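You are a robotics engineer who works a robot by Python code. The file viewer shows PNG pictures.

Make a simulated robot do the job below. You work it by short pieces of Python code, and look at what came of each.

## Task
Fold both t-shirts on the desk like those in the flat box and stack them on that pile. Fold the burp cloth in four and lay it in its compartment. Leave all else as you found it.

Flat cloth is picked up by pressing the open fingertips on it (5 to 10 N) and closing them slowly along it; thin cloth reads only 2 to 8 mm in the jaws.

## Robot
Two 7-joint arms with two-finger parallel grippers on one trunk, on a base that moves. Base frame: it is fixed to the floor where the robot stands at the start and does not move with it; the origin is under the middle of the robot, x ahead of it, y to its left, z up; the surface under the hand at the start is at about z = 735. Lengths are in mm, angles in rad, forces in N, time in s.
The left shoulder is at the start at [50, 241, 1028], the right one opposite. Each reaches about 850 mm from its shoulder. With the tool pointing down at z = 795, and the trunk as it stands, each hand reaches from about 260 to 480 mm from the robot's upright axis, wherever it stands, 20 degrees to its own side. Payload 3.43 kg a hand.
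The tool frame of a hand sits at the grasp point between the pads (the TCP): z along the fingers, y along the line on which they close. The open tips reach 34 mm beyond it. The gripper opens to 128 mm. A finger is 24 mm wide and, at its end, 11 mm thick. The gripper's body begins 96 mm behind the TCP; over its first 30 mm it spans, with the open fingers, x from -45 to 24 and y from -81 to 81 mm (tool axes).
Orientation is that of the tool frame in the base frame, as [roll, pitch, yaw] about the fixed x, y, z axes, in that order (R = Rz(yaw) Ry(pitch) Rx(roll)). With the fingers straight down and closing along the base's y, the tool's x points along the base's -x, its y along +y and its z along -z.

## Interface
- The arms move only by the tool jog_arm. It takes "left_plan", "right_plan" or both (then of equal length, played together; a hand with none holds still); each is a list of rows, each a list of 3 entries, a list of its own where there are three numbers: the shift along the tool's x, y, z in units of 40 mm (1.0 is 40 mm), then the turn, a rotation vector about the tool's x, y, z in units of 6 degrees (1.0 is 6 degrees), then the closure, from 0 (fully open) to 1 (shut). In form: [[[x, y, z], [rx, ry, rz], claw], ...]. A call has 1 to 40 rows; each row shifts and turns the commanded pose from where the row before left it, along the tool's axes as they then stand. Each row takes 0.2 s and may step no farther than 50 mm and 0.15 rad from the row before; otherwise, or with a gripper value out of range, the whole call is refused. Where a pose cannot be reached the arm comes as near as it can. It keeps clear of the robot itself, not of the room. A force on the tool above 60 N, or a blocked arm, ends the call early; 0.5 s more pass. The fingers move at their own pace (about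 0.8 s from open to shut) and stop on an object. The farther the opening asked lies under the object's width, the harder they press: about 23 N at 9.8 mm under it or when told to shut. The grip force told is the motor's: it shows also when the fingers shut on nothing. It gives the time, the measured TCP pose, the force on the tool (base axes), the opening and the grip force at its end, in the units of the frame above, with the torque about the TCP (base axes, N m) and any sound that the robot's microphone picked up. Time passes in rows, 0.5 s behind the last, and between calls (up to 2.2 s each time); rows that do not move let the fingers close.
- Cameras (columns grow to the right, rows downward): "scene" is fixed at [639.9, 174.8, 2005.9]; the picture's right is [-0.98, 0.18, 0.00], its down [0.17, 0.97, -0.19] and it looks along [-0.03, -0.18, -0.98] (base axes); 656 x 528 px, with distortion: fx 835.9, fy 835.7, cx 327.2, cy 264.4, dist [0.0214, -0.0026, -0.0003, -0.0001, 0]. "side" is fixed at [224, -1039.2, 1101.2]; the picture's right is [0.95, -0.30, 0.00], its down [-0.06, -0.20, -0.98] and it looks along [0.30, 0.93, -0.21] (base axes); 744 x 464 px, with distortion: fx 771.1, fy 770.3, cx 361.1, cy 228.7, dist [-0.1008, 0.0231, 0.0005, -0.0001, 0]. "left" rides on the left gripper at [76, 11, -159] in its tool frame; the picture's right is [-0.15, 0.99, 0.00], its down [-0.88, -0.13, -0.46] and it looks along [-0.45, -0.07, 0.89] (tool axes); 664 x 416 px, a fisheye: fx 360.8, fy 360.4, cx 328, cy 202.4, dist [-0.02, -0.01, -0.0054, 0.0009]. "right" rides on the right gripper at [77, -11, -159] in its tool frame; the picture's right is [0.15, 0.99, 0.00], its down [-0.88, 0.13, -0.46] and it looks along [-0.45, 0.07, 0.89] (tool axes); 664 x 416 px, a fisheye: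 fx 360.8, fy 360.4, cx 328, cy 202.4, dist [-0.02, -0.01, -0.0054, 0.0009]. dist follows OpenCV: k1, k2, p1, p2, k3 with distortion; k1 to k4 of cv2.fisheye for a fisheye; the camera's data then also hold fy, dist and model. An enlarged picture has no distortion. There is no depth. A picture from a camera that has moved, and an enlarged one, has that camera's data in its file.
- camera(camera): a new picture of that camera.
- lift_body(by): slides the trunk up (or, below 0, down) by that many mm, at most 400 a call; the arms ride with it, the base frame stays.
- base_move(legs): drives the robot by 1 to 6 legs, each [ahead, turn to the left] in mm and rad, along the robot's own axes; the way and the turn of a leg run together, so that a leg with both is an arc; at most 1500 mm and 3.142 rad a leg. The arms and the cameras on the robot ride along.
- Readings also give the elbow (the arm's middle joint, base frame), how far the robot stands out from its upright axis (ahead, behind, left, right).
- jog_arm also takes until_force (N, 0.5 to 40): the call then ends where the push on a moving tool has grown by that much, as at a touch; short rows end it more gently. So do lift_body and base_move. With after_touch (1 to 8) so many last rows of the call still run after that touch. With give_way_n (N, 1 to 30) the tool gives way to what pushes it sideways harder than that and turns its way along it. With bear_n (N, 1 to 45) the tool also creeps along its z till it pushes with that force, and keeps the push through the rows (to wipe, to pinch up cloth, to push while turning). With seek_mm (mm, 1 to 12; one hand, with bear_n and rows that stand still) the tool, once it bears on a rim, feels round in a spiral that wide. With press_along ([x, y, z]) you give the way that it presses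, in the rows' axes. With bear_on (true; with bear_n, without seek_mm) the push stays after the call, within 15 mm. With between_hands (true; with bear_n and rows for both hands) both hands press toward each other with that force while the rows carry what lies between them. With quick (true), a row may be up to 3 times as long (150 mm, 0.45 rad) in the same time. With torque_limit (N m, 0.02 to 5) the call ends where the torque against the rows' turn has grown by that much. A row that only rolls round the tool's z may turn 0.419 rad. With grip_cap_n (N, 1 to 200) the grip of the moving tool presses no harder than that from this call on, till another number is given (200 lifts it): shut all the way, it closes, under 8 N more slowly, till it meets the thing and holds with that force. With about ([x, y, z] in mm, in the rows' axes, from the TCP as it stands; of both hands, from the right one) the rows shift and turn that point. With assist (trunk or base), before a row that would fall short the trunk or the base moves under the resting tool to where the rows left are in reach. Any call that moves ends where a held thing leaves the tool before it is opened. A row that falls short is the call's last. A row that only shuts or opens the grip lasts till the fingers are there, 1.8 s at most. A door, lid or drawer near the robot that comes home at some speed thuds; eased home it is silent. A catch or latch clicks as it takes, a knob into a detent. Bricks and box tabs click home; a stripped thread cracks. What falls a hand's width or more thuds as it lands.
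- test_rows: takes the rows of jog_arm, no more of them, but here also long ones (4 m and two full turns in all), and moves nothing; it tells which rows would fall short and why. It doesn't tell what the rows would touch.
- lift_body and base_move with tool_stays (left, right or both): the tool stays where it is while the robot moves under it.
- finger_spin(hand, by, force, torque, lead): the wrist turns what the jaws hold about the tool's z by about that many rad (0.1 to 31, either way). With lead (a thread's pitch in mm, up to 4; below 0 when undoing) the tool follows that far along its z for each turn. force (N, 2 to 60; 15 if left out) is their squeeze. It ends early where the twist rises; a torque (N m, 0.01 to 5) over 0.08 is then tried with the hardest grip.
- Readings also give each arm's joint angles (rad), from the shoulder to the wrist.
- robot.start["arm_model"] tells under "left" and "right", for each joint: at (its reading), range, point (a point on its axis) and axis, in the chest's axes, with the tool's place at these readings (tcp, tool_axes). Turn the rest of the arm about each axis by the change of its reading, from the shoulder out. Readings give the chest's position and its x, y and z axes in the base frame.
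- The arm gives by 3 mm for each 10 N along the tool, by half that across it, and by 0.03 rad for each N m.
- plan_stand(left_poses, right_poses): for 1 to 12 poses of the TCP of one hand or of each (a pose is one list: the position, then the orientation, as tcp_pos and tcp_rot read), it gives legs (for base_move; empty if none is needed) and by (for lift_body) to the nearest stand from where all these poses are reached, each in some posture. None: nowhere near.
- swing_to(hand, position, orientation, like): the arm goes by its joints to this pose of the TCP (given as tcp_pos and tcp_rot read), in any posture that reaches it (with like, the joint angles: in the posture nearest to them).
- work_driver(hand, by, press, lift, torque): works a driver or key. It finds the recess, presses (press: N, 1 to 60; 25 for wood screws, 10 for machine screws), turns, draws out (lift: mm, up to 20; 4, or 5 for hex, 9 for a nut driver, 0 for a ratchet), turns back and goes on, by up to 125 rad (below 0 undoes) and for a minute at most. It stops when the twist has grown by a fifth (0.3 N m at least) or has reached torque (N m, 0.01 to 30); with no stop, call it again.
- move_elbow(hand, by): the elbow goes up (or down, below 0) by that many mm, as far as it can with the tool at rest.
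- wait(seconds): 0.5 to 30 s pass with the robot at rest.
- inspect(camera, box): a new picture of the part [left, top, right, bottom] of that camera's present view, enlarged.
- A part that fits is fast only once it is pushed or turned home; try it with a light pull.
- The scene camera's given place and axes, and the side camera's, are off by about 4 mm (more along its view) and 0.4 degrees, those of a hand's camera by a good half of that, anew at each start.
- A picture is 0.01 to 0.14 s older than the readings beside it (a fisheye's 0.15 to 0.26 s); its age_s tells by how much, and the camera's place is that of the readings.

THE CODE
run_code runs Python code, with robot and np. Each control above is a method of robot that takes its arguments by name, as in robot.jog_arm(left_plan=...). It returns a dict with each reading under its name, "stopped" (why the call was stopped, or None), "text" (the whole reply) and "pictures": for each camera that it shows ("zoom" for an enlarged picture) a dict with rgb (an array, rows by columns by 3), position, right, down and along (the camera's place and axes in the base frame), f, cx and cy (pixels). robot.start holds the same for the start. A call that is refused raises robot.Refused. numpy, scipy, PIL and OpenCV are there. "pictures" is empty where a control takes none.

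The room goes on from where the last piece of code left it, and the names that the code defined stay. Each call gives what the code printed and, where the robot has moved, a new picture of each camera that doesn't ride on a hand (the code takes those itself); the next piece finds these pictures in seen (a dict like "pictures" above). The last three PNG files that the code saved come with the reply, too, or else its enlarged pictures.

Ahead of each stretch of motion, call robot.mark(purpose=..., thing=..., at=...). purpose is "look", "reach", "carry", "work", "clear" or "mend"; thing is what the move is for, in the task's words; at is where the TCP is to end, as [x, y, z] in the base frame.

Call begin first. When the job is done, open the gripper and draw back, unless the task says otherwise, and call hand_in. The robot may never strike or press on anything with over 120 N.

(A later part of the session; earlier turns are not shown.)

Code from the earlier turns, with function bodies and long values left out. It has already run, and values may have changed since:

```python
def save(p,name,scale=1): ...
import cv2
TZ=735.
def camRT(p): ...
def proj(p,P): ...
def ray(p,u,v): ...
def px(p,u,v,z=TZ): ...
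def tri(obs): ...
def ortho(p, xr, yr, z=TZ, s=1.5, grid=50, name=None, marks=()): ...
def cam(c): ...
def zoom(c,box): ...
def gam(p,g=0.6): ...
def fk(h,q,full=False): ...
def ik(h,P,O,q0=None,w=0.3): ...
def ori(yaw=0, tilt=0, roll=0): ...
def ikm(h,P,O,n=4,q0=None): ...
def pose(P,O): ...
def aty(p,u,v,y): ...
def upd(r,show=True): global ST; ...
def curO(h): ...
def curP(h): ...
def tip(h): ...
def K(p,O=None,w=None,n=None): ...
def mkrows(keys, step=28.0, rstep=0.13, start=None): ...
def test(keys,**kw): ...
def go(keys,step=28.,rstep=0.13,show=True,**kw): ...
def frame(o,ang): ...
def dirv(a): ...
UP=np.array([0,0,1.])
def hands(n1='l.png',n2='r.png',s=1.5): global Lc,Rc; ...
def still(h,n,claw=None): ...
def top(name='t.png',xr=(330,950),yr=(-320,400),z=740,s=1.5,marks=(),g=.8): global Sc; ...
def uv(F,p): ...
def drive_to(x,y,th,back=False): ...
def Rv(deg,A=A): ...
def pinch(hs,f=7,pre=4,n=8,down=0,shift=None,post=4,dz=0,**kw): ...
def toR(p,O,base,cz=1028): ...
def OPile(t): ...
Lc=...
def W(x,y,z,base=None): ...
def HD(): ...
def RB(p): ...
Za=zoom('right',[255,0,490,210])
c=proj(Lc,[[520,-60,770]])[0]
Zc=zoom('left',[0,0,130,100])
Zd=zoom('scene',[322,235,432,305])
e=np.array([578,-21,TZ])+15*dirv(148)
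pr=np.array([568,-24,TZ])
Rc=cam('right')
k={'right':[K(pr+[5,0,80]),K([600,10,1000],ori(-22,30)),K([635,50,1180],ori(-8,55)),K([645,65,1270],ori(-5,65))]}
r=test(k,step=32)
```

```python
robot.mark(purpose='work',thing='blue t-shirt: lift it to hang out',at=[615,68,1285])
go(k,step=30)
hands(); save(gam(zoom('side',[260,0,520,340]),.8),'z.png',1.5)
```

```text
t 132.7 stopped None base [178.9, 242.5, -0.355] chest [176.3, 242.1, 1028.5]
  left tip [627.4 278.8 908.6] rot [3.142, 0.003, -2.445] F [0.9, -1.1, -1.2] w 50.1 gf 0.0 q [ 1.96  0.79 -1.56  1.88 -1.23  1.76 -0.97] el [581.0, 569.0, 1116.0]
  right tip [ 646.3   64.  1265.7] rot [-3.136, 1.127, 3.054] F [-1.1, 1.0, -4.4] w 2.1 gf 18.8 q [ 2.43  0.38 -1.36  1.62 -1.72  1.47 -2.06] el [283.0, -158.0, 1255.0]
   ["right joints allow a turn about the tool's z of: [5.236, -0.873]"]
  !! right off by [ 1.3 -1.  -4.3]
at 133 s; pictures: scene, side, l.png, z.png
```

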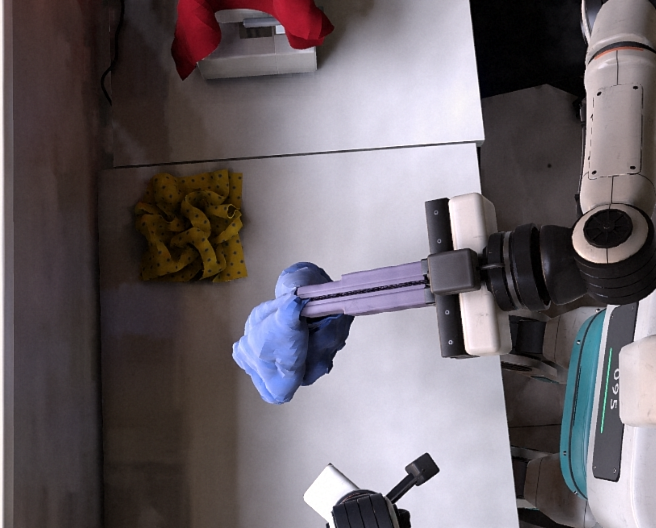

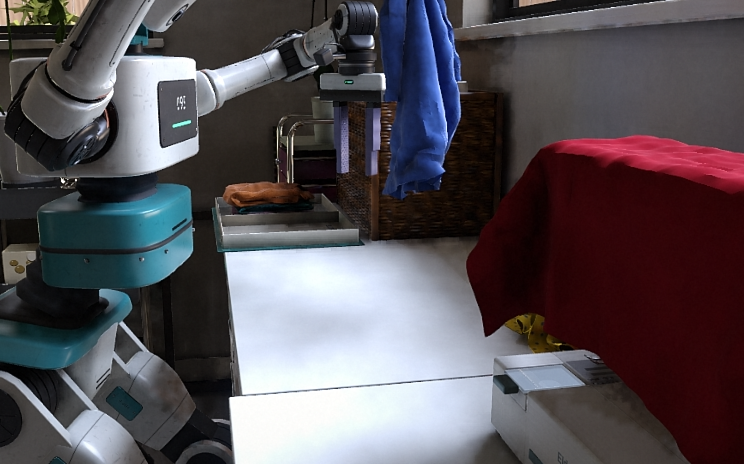

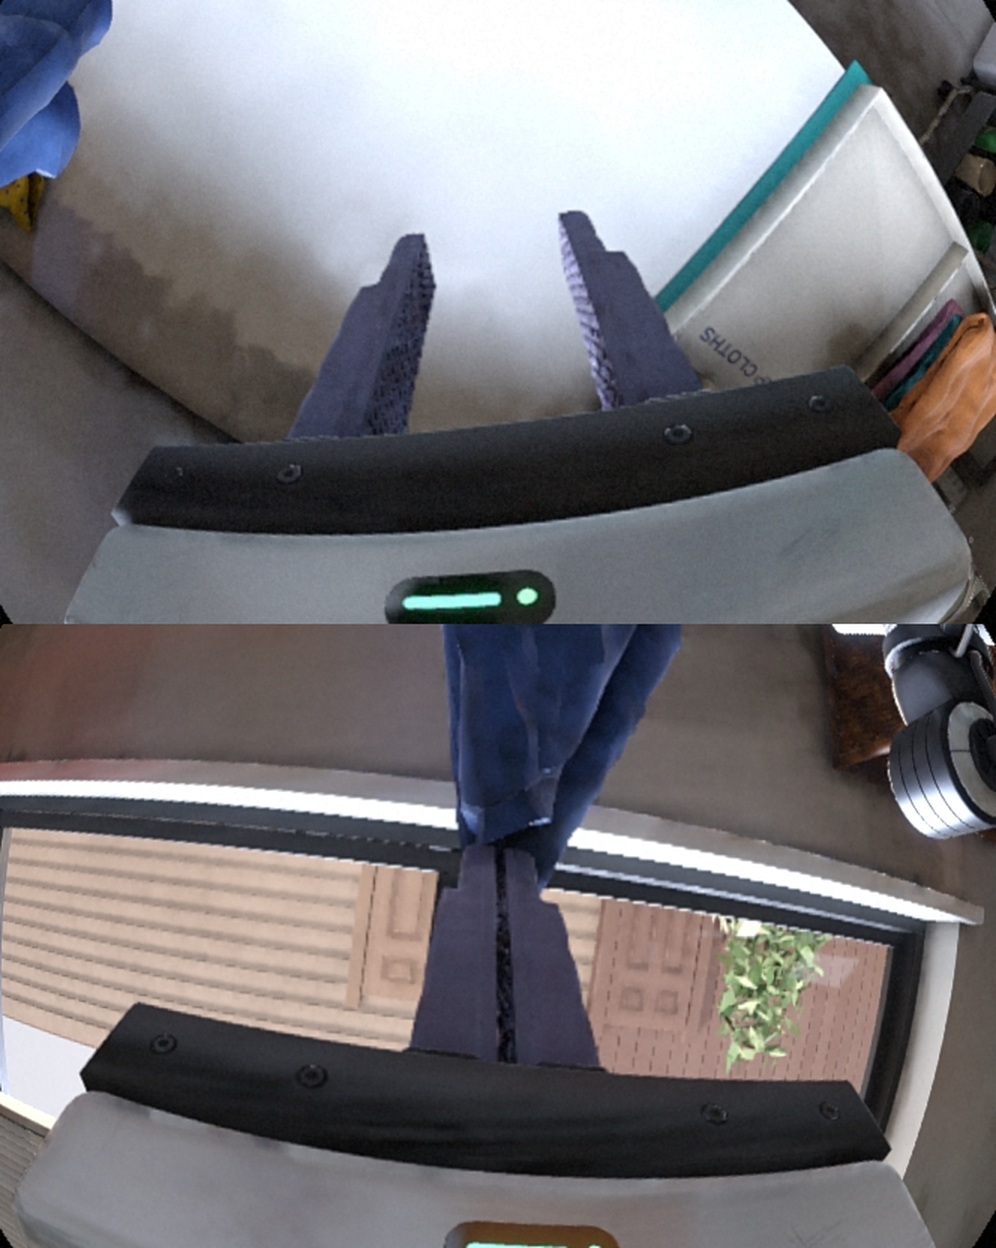

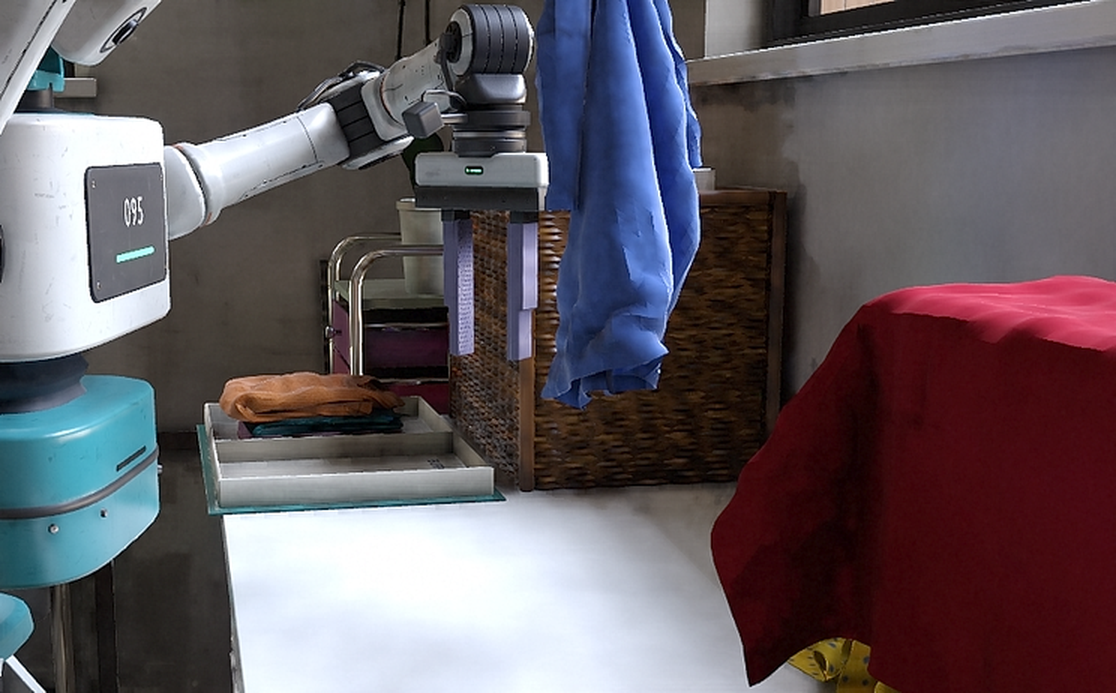

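```python
Za=zoom('side',[330,0,510,210]); save(gam(Za,.7),'a.png',1.5)
Zb=zoom('left',[0,0,200,416]); save(gam(Zb,.7),'b.png',1.5)
Zc=zoom('right',[150,0,560,200]); save(gam(Zc,.7),'c.png',1.5)
```

```text
at 134 s; pictures: a.png, b.png, c.png
```

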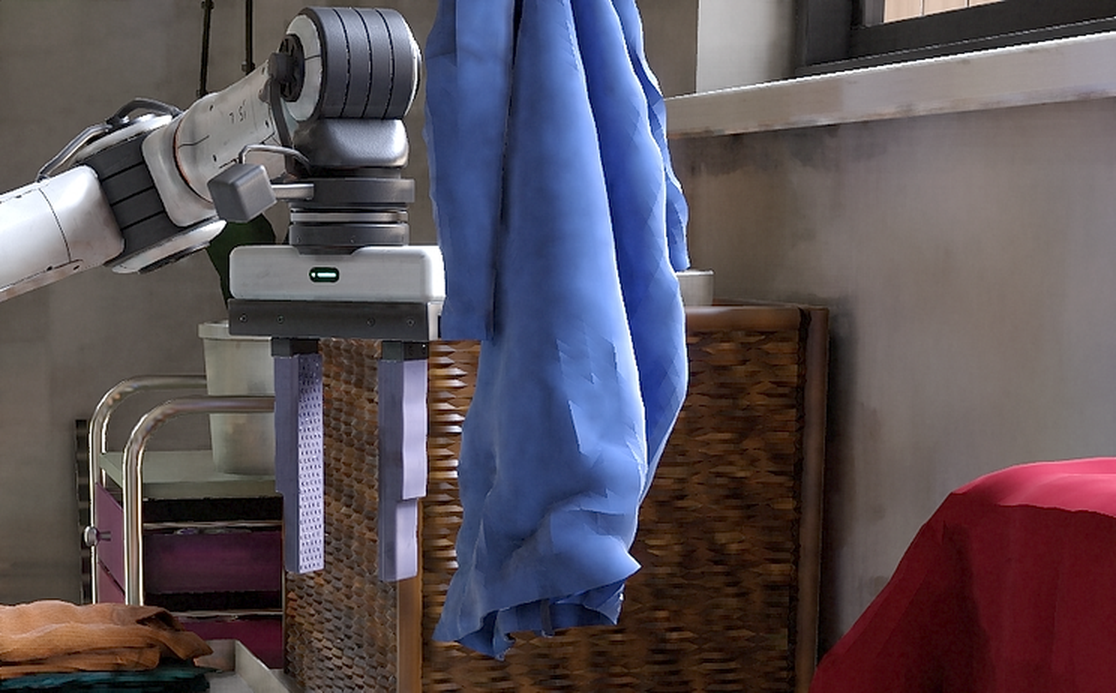

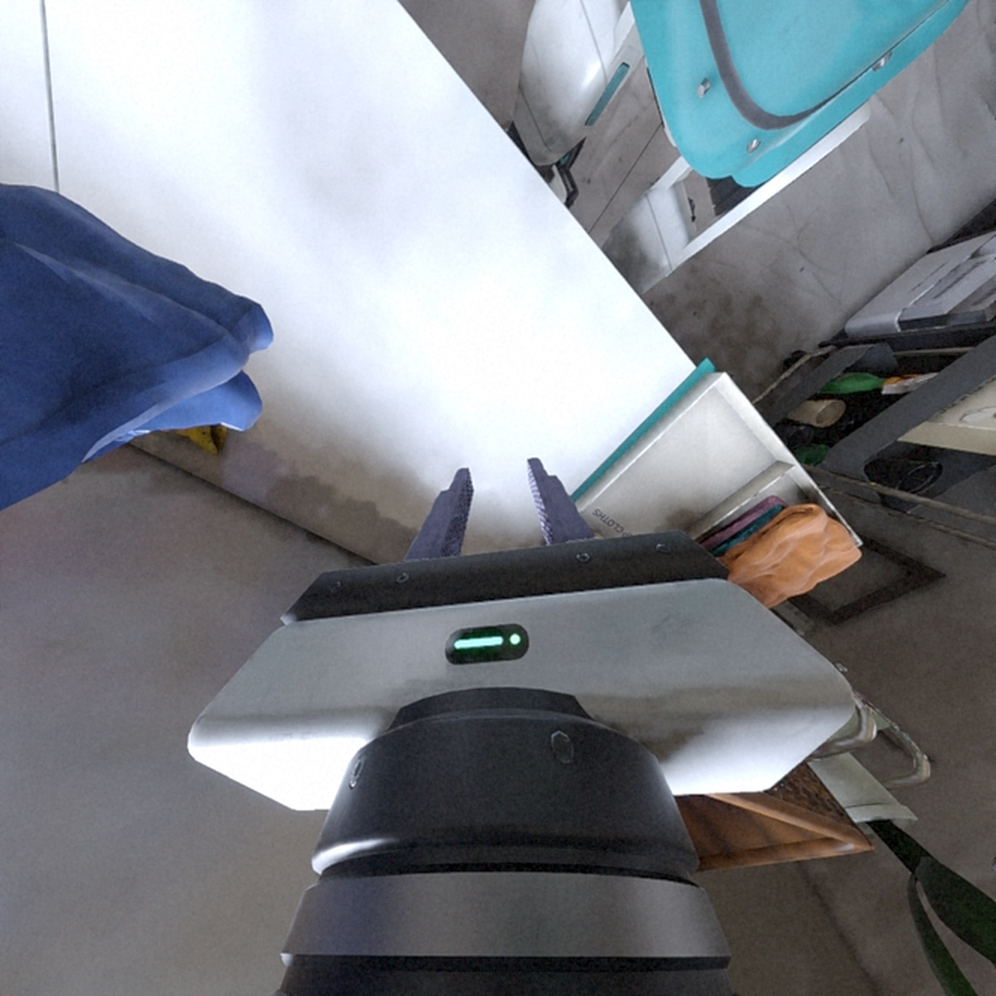

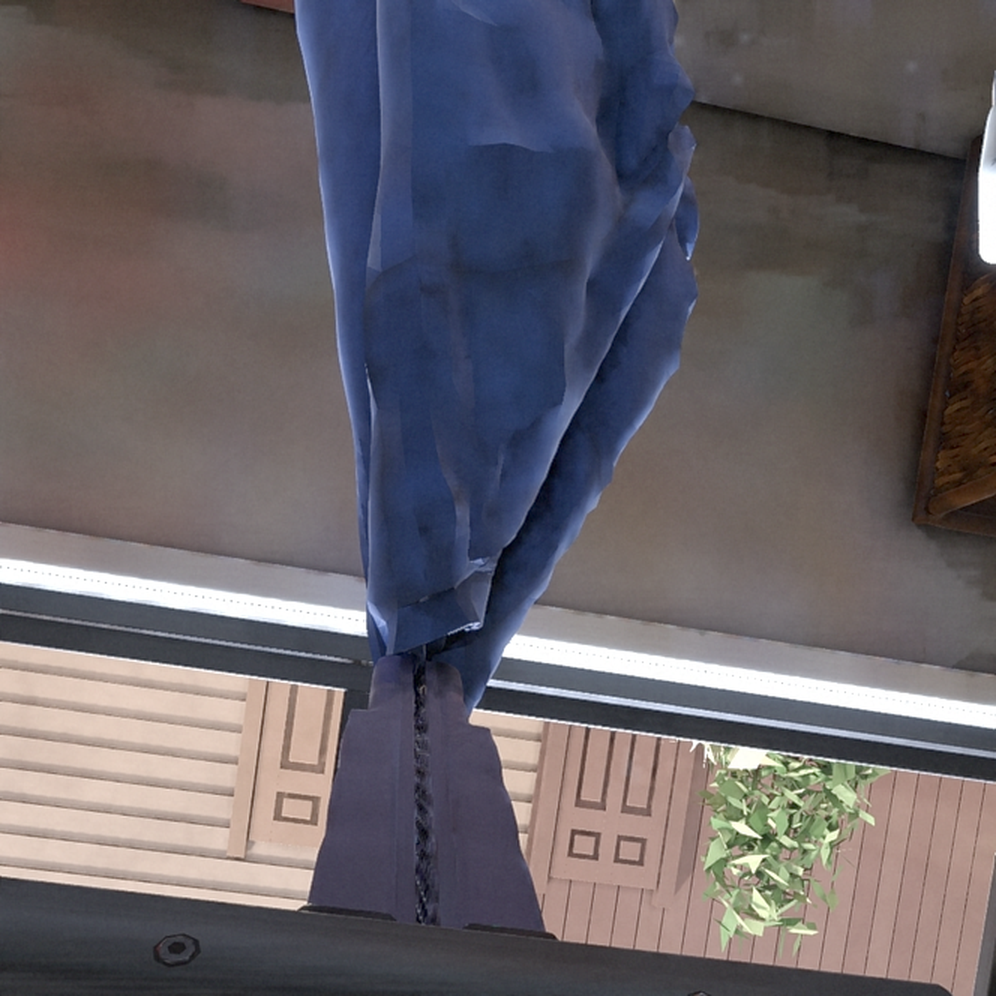

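```python
Zd=zoom('side',[365,130,475,210]); save(gam(Zd,.7),'a.png',1.5)
Ze=zoom('left',[0,0,110,140]); save(gam(Ze,.6),'b.png',1.5)
Zf=zoom('scene',[215,245,375,415]); save(gam(Zf,.8),'c.png',1.5)
```

```text
at 134 s; pictures: a.png, b.png, c.png
```

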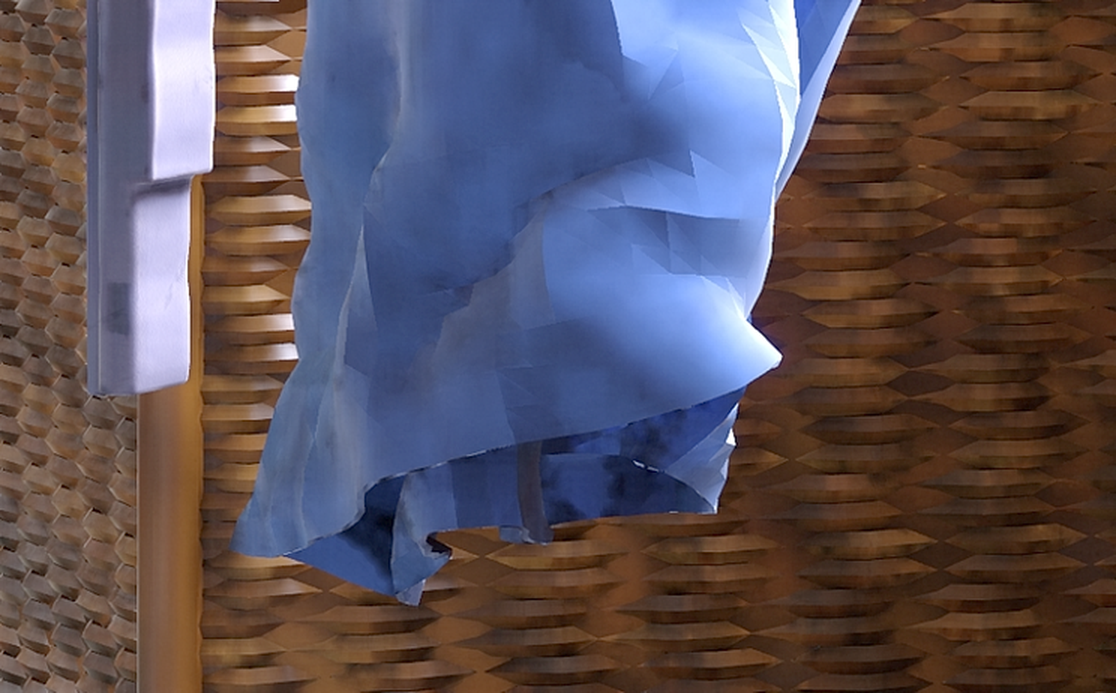

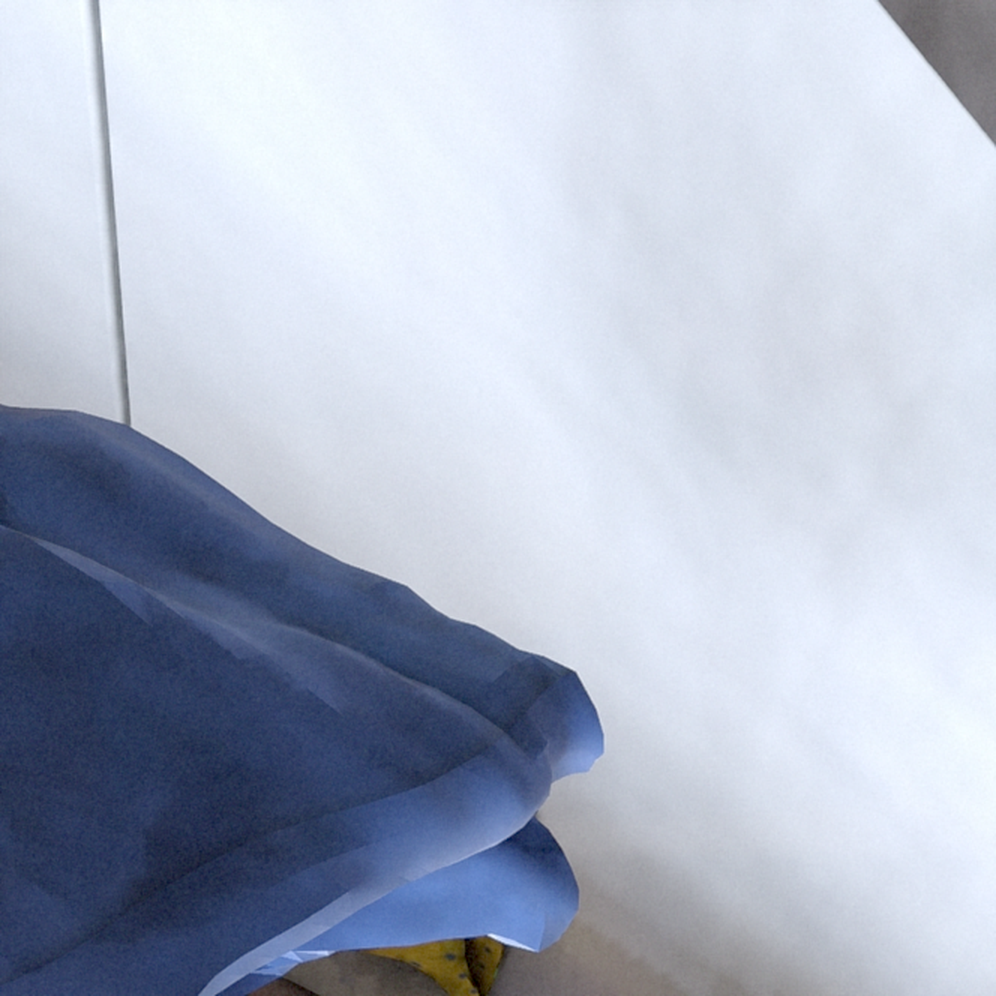

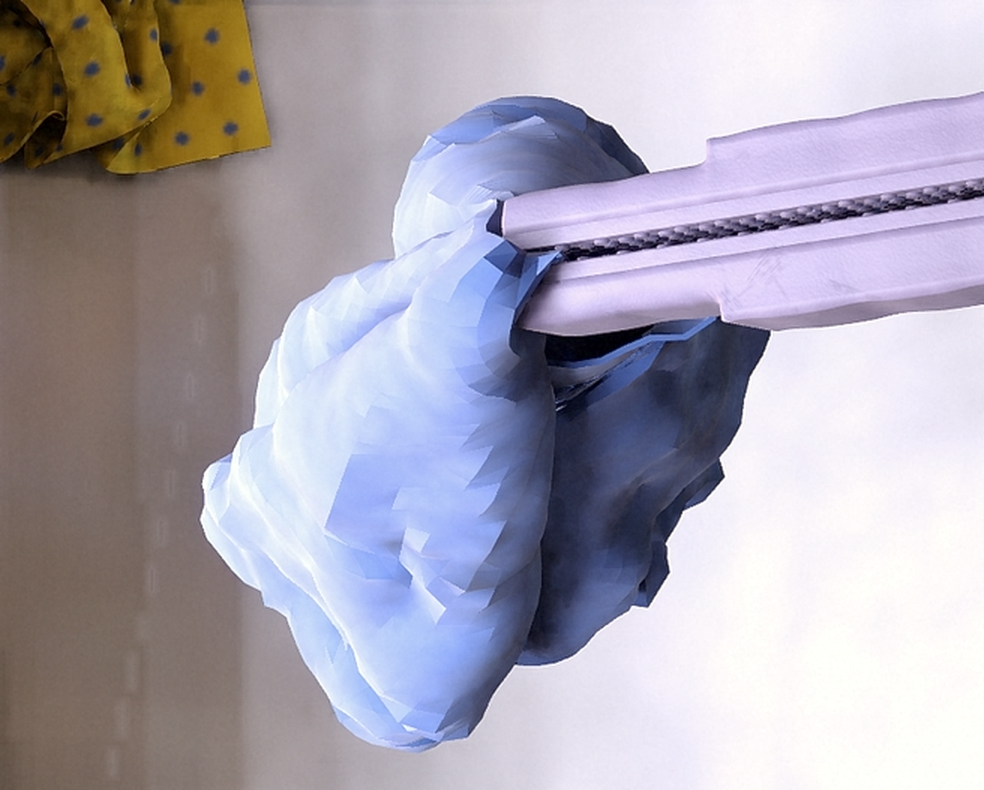

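```python
robot.mark(purpose='work',thing='blue t-shirt: lay it out',at=[570,-115,800])
lp=np.array([565,440,925.]); OLp=ori(15)
k={'right':[K([625,190,1190],ori(8,55)),K([612,255,1110],ori(15,45)),K([605,215,1040],ori(8,38)),K([592,90,920],ori(-10,22)),K([578,-50,810],ori(-22,8)),K([570,-125,768],ori(-28,0))],
   'left':[K([590,385,920],ori(25)),K(lp,OLp),K(lp),K(lp),K(lp),K(lp)]}
r=test(k,step=30)
if 'every row' in r['text']:
    go(k,step=30); top(g=.7)
    Za=zoom('scene',[240,210,460,500]); save(gam(Za,.8),'a.png',1.5)
    Lc=cam('left'); Rc=cam('right')
    Zb=zoom('side',[280,230,460,350]); save(gam(Zb,.8),'b.png',1.5)
```

```text
27 rows: right hand would fall short: row 4, 5, 6, 7, 8, 9, 10 (row 4: the arm would meet the robot's body; short by 27.0 mm and 0.052 rad; another posture of the arm reaches the last pose; with assist the robot looks for a place from which the rows are in reach)
at 134 s; pictures: scene, side
```

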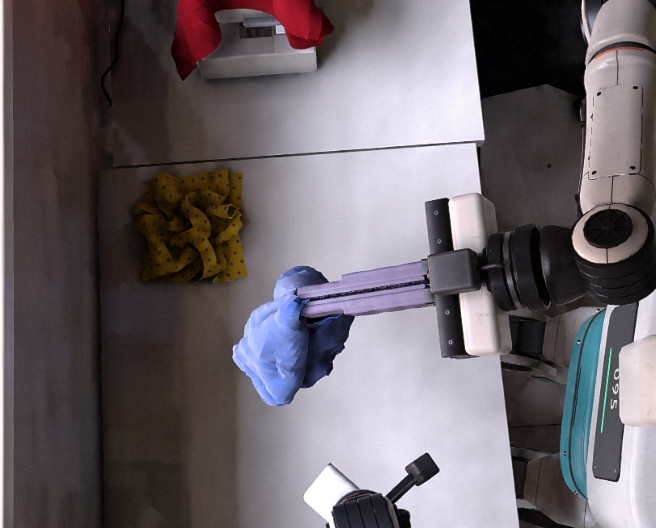

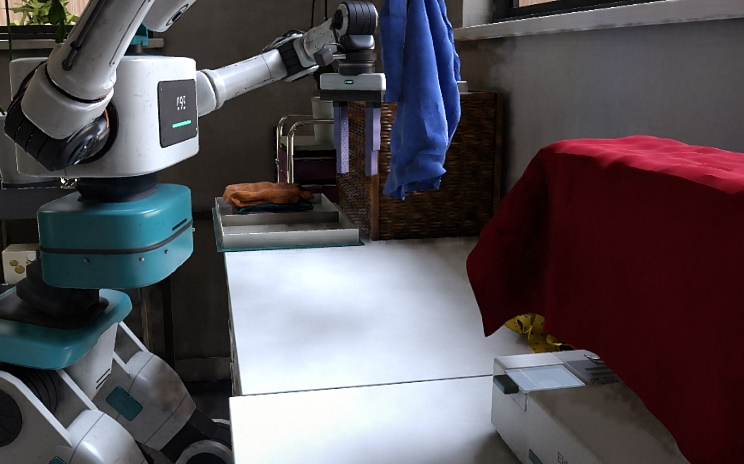

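```python
k={'right':[K([635,160,1195],ori(0,48,15)),K([622,225,1115],ori(0,34,28)),K([610,190,1045],ori(-3,27,27)),K([592,75,925],ori(-12,16,18)),K([578,-60,812],ori(-22,6,8)),K([570,-135,768],ori(-28,0))],
   'left':[K([590,385,920],ori(25)),K(lp,OLp),K(lp),K(lp),K(lp),K(lp)]}
r=test(k,step=30)
if 'every row' in r['text']:
    go(k,step=30); top(g=.7)
    Za=zoom('scene',[240,210,460,500]); save(gam(Za,.8),'a.png',1.5)
    Lc=cam('left'); Rc=cam('right')
    Zb=zoom('side',[280,230,460,350]); save(gam(Zb,.8),'b.png',1.5)
```

```text
26 rows: every row is in reach
t 139.8 stopped None base [178.9, 242.6, -0.355] chest [176.2, 242.2, 1027.8]
  left tip [564.6 440.2 925.5] rot [-3.14, 0.003, -2.878] F [1.0, -0.9, -2.0] w 50.1 gf 0.0 q [ 2.01  1.34 -1.39  2.22 -1.1   1.97 -1.53] el [486.0, 702.0, 1069.0]
  right tip [ 571.5 -134.7  766.9] rot [3.136, 0.005, 2.658] F [-1.4, 1.0, -0.5] w 2.1 gf 19.3 q [ 1.7   0.73 -1.73  1.61 -1.48  1.49 -2.14] el [300.0, -266.0, 1057.0]
   ["left joints allow a turn about the tool's z of: [1.396, -4.538]", "right joints allow a turn about the tool's z of: [5.061, -0.873]"]
at 140 s; pictures: scene, side, t.png, a.png, b.png
```

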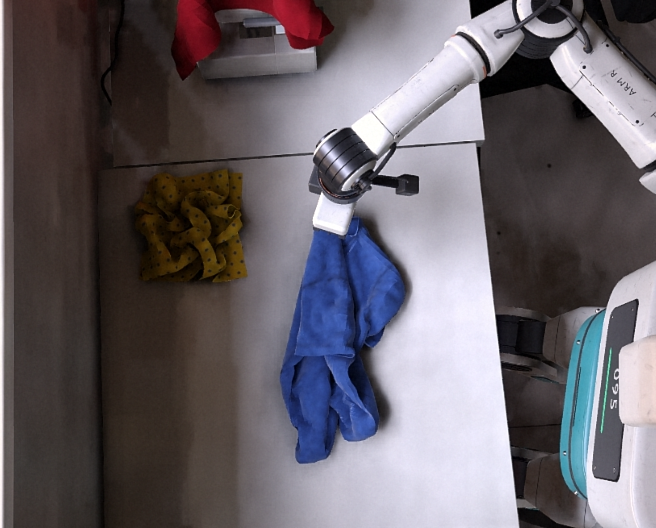

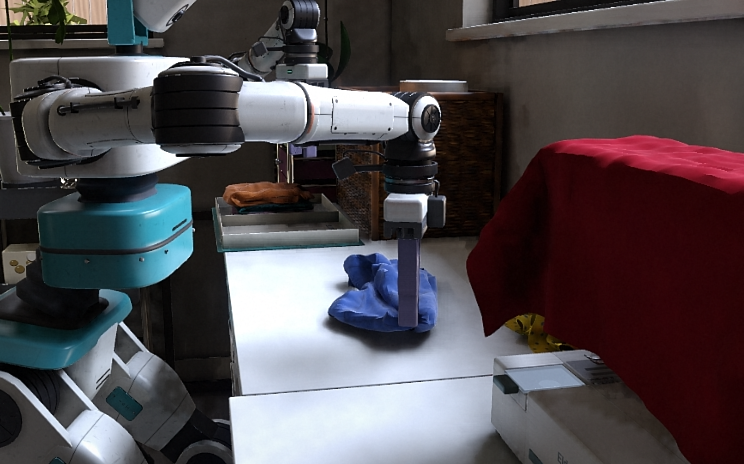

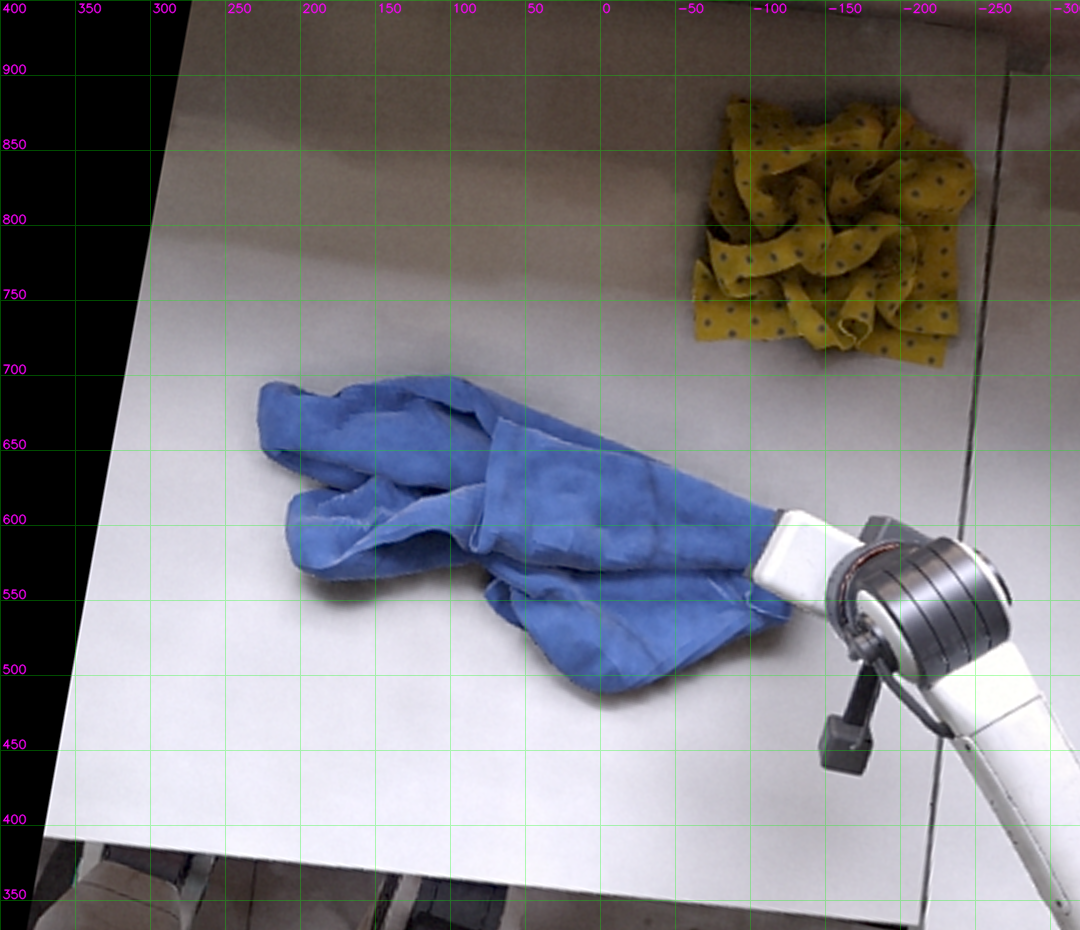

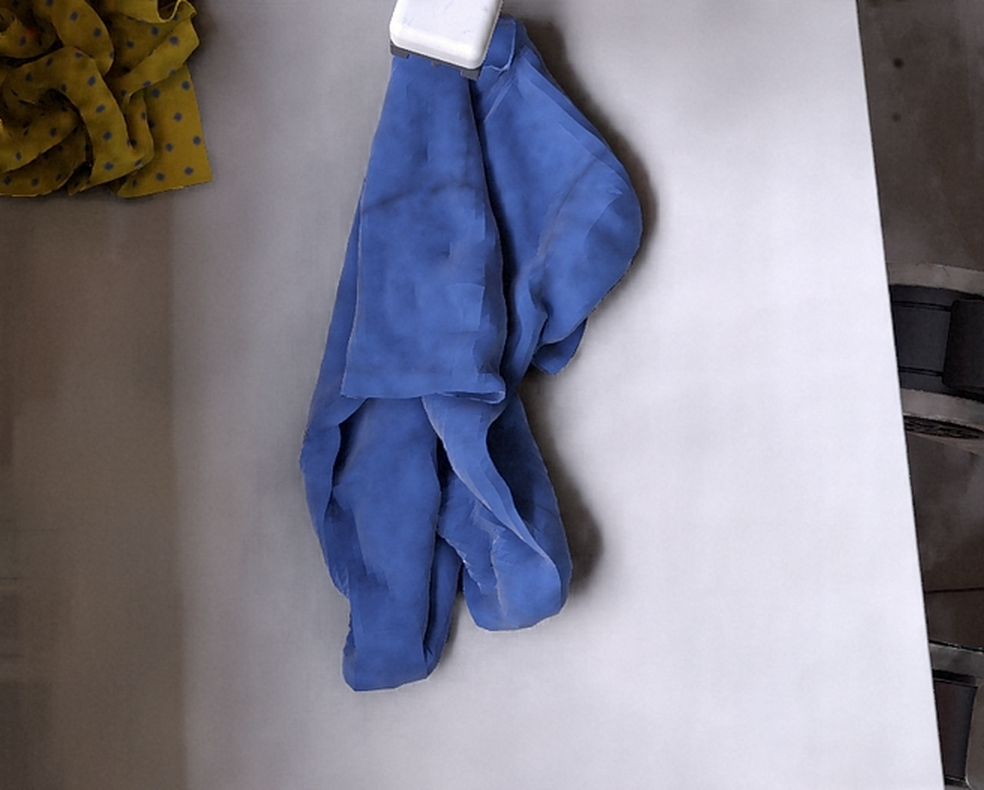

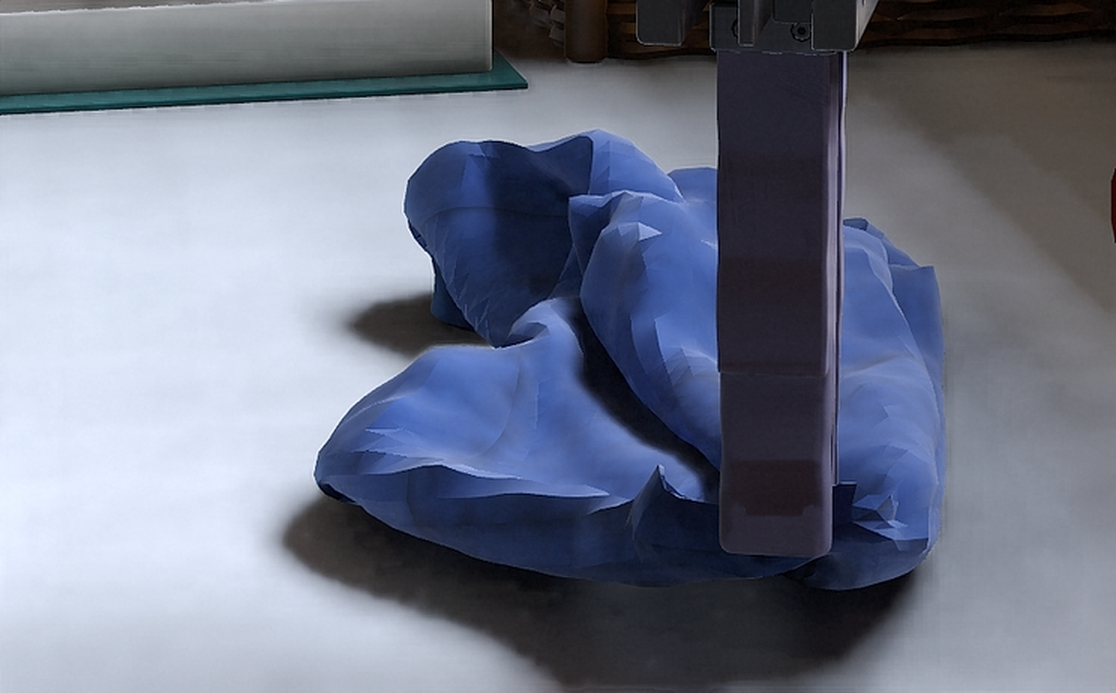

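```python
Za=zoom('scene',[270,210,420,380]); save(gam(Za,.8),'a.png',1.6)
Zb=zoom('right',[300,0,664,300]); save(gam(Zb,.7),'b.png',1.6)
c=proj(Lc,[[600,60,760]])[0]; print(c)
Zc=zoom('left',[max(0,c[0]-90),max(0,c[1]-90),c[0]+90,c[1]+90]); save(gam(Zc,.7),'c.png',1.6)
```

```text
[ 40.27659249 125.6497954 ]
at 140 s; pictures: a.png, b.png, c.png
```

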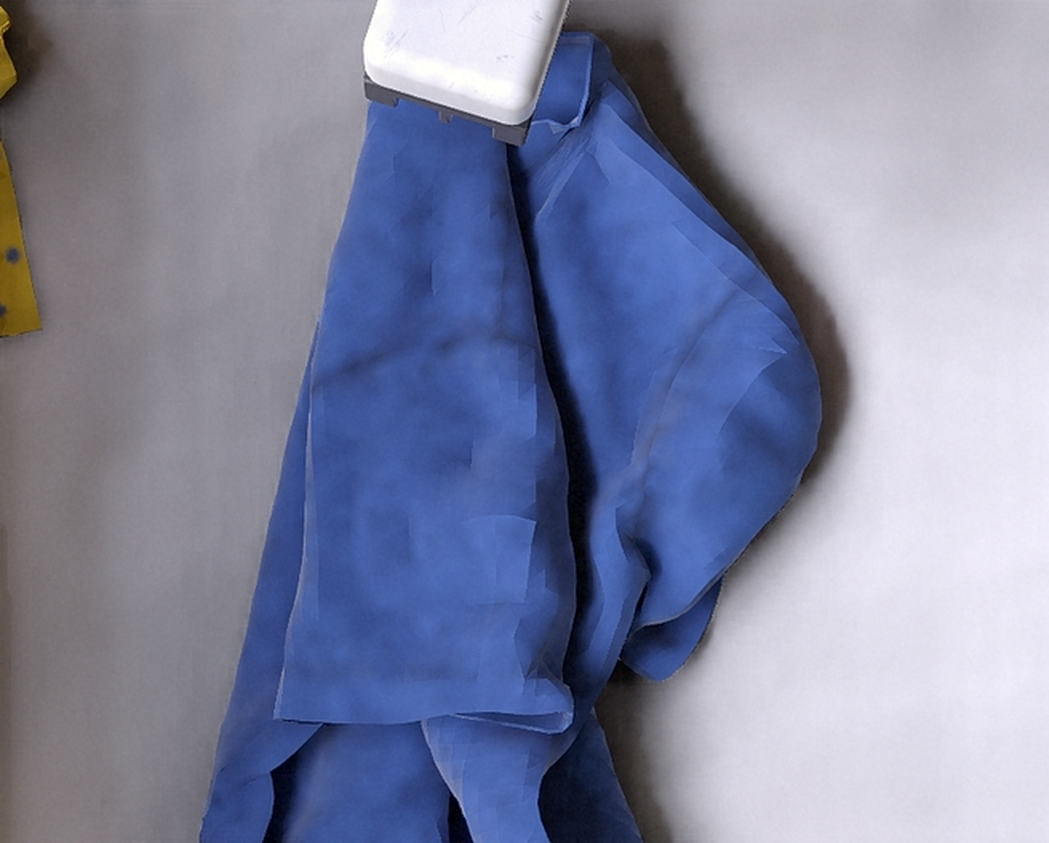

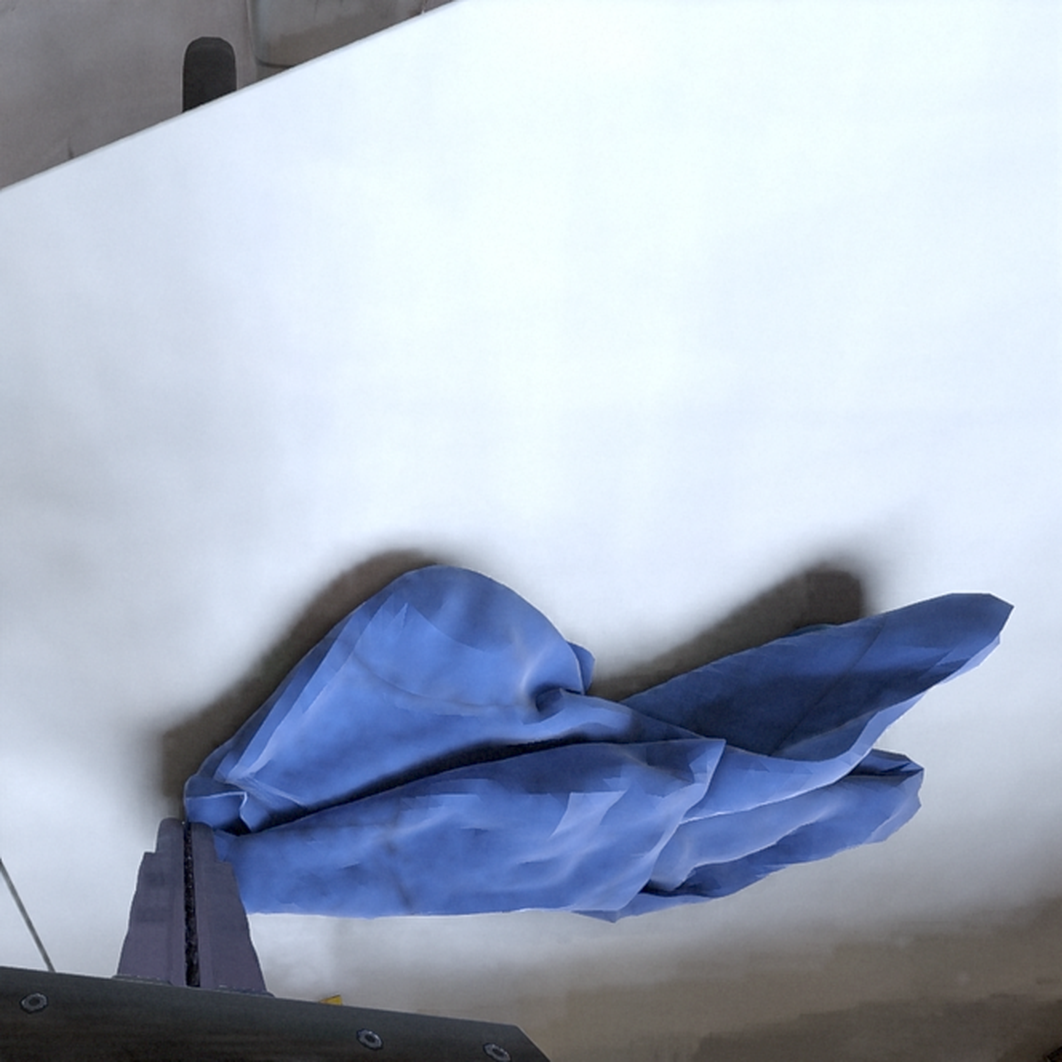

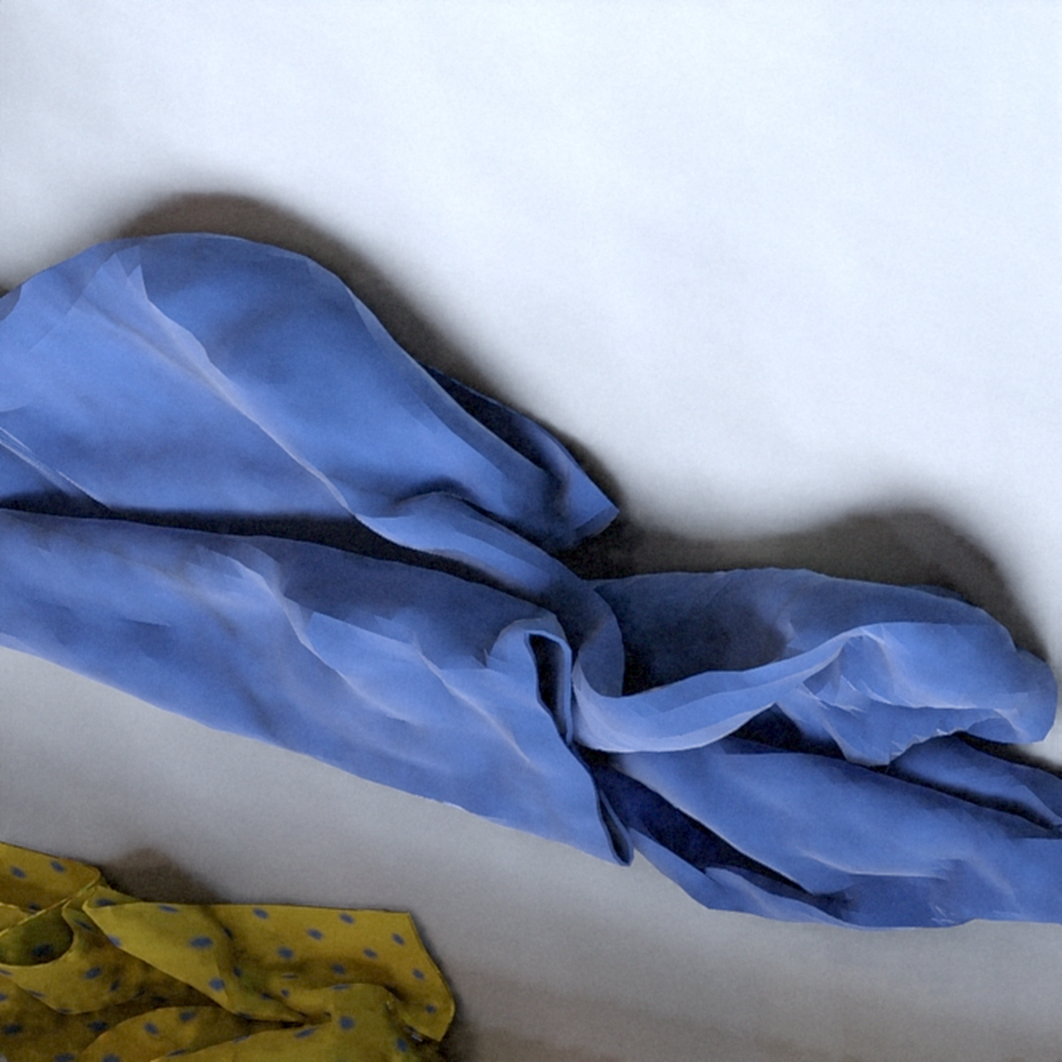

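```python
k=1/1.6
print('cuff near',tri([(Za,570*k,705*k),(Zb,722*k,742*k),(Zc,552*k,622*k)]))
print('cuff far',tri([(Za,277*k,718*k),(Zb,642*k,892*k),(Zc,628*k,864*k)]))
print('B cuff',tri([(Za,668*k,680*k),(Zb,594*k,657*k),(Zc,618*k,515*k)]))
def epi(p,u,v,zs,qs,s=1.6):
    for z in zs:
        P=px(p,u,v,z); print(z,P.round(),[(proj(q,[P])[0]*s).round() for q in qs])
print('A junction'); epi(Za,503*k,340*k,(755,765,775,785,795),(Zb,Zc))
print('B junction'); epi(Za,748*k,288*k,(745,755,765,775,785),(Zb,Zc))
def enh(p,g=.7):
    x=p['rgb'].astype(float)[...,2]; b=cv2.GaussianBlur(x,(0,0),14); y=np.clip(128+(cv2.GaussianBlur(x,(0,0),1.2)/np.maximum(b,8)-1)*520,0,255)
    q=dict(p); q['rgb']=np.repeat(y[...,None],3,2).astype(np.uint8); return q
save(enh(Za),'a.png',1.6); save(enh(Zb),'b.png',1.6); save(enh(Zc),'c.png',1.6)
```

```text
cuff near (array([588.04548906,  84.72846957, 789.05181422]), [np.float64(4.206310663791031), np.float64(4.234450539855469), np.float64(2.5375971014923335)])
cuff far (array([669.35356966,  74.16664385, 780.80588578]), [np.float64(2.6339941858123646), np.float64(3.1090215449406116), np.float64(2.8011208152865543)])
B cuff (array([556.91022748,  76.24590173, 743.01425842]), [np.float64(5.941191781133059), np.float64(2.320701964781973), np.float64(6.390591505683899)])
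A junction
755 [582. -32. 755.] [array([380., 792.]), array([255., 540.])]
765 [583. -31. 765.] [array([393., 797.]), array([222., 547.])]
775 [583. -29. 775.] [array([407., 803.]), array([188., 553.])]
785 [584. -27. 785.] [array([422., 809.]), array([152., 560.])]
795 [584. -26. 795.] [array([438., 816.]), array([114., 567.])]
B junction
745 [505. -37. 745.] [array([340., 626.]), array([146., 257.])]
755 [506. -35. 755.] [array([352., 625.]), array([109., 258.])]
765 [507. -33. 765.] [array([366., 624.]), array([ 69., 260.])]
775 [508. -32. 775.] [array([381., 623.]), array([ 28., 261.])]
785 [509. -30. 785.] [array([398., 622.]), array([-16., 263.])]
at 140 s; pictures: a.png, b.png, c.png
```

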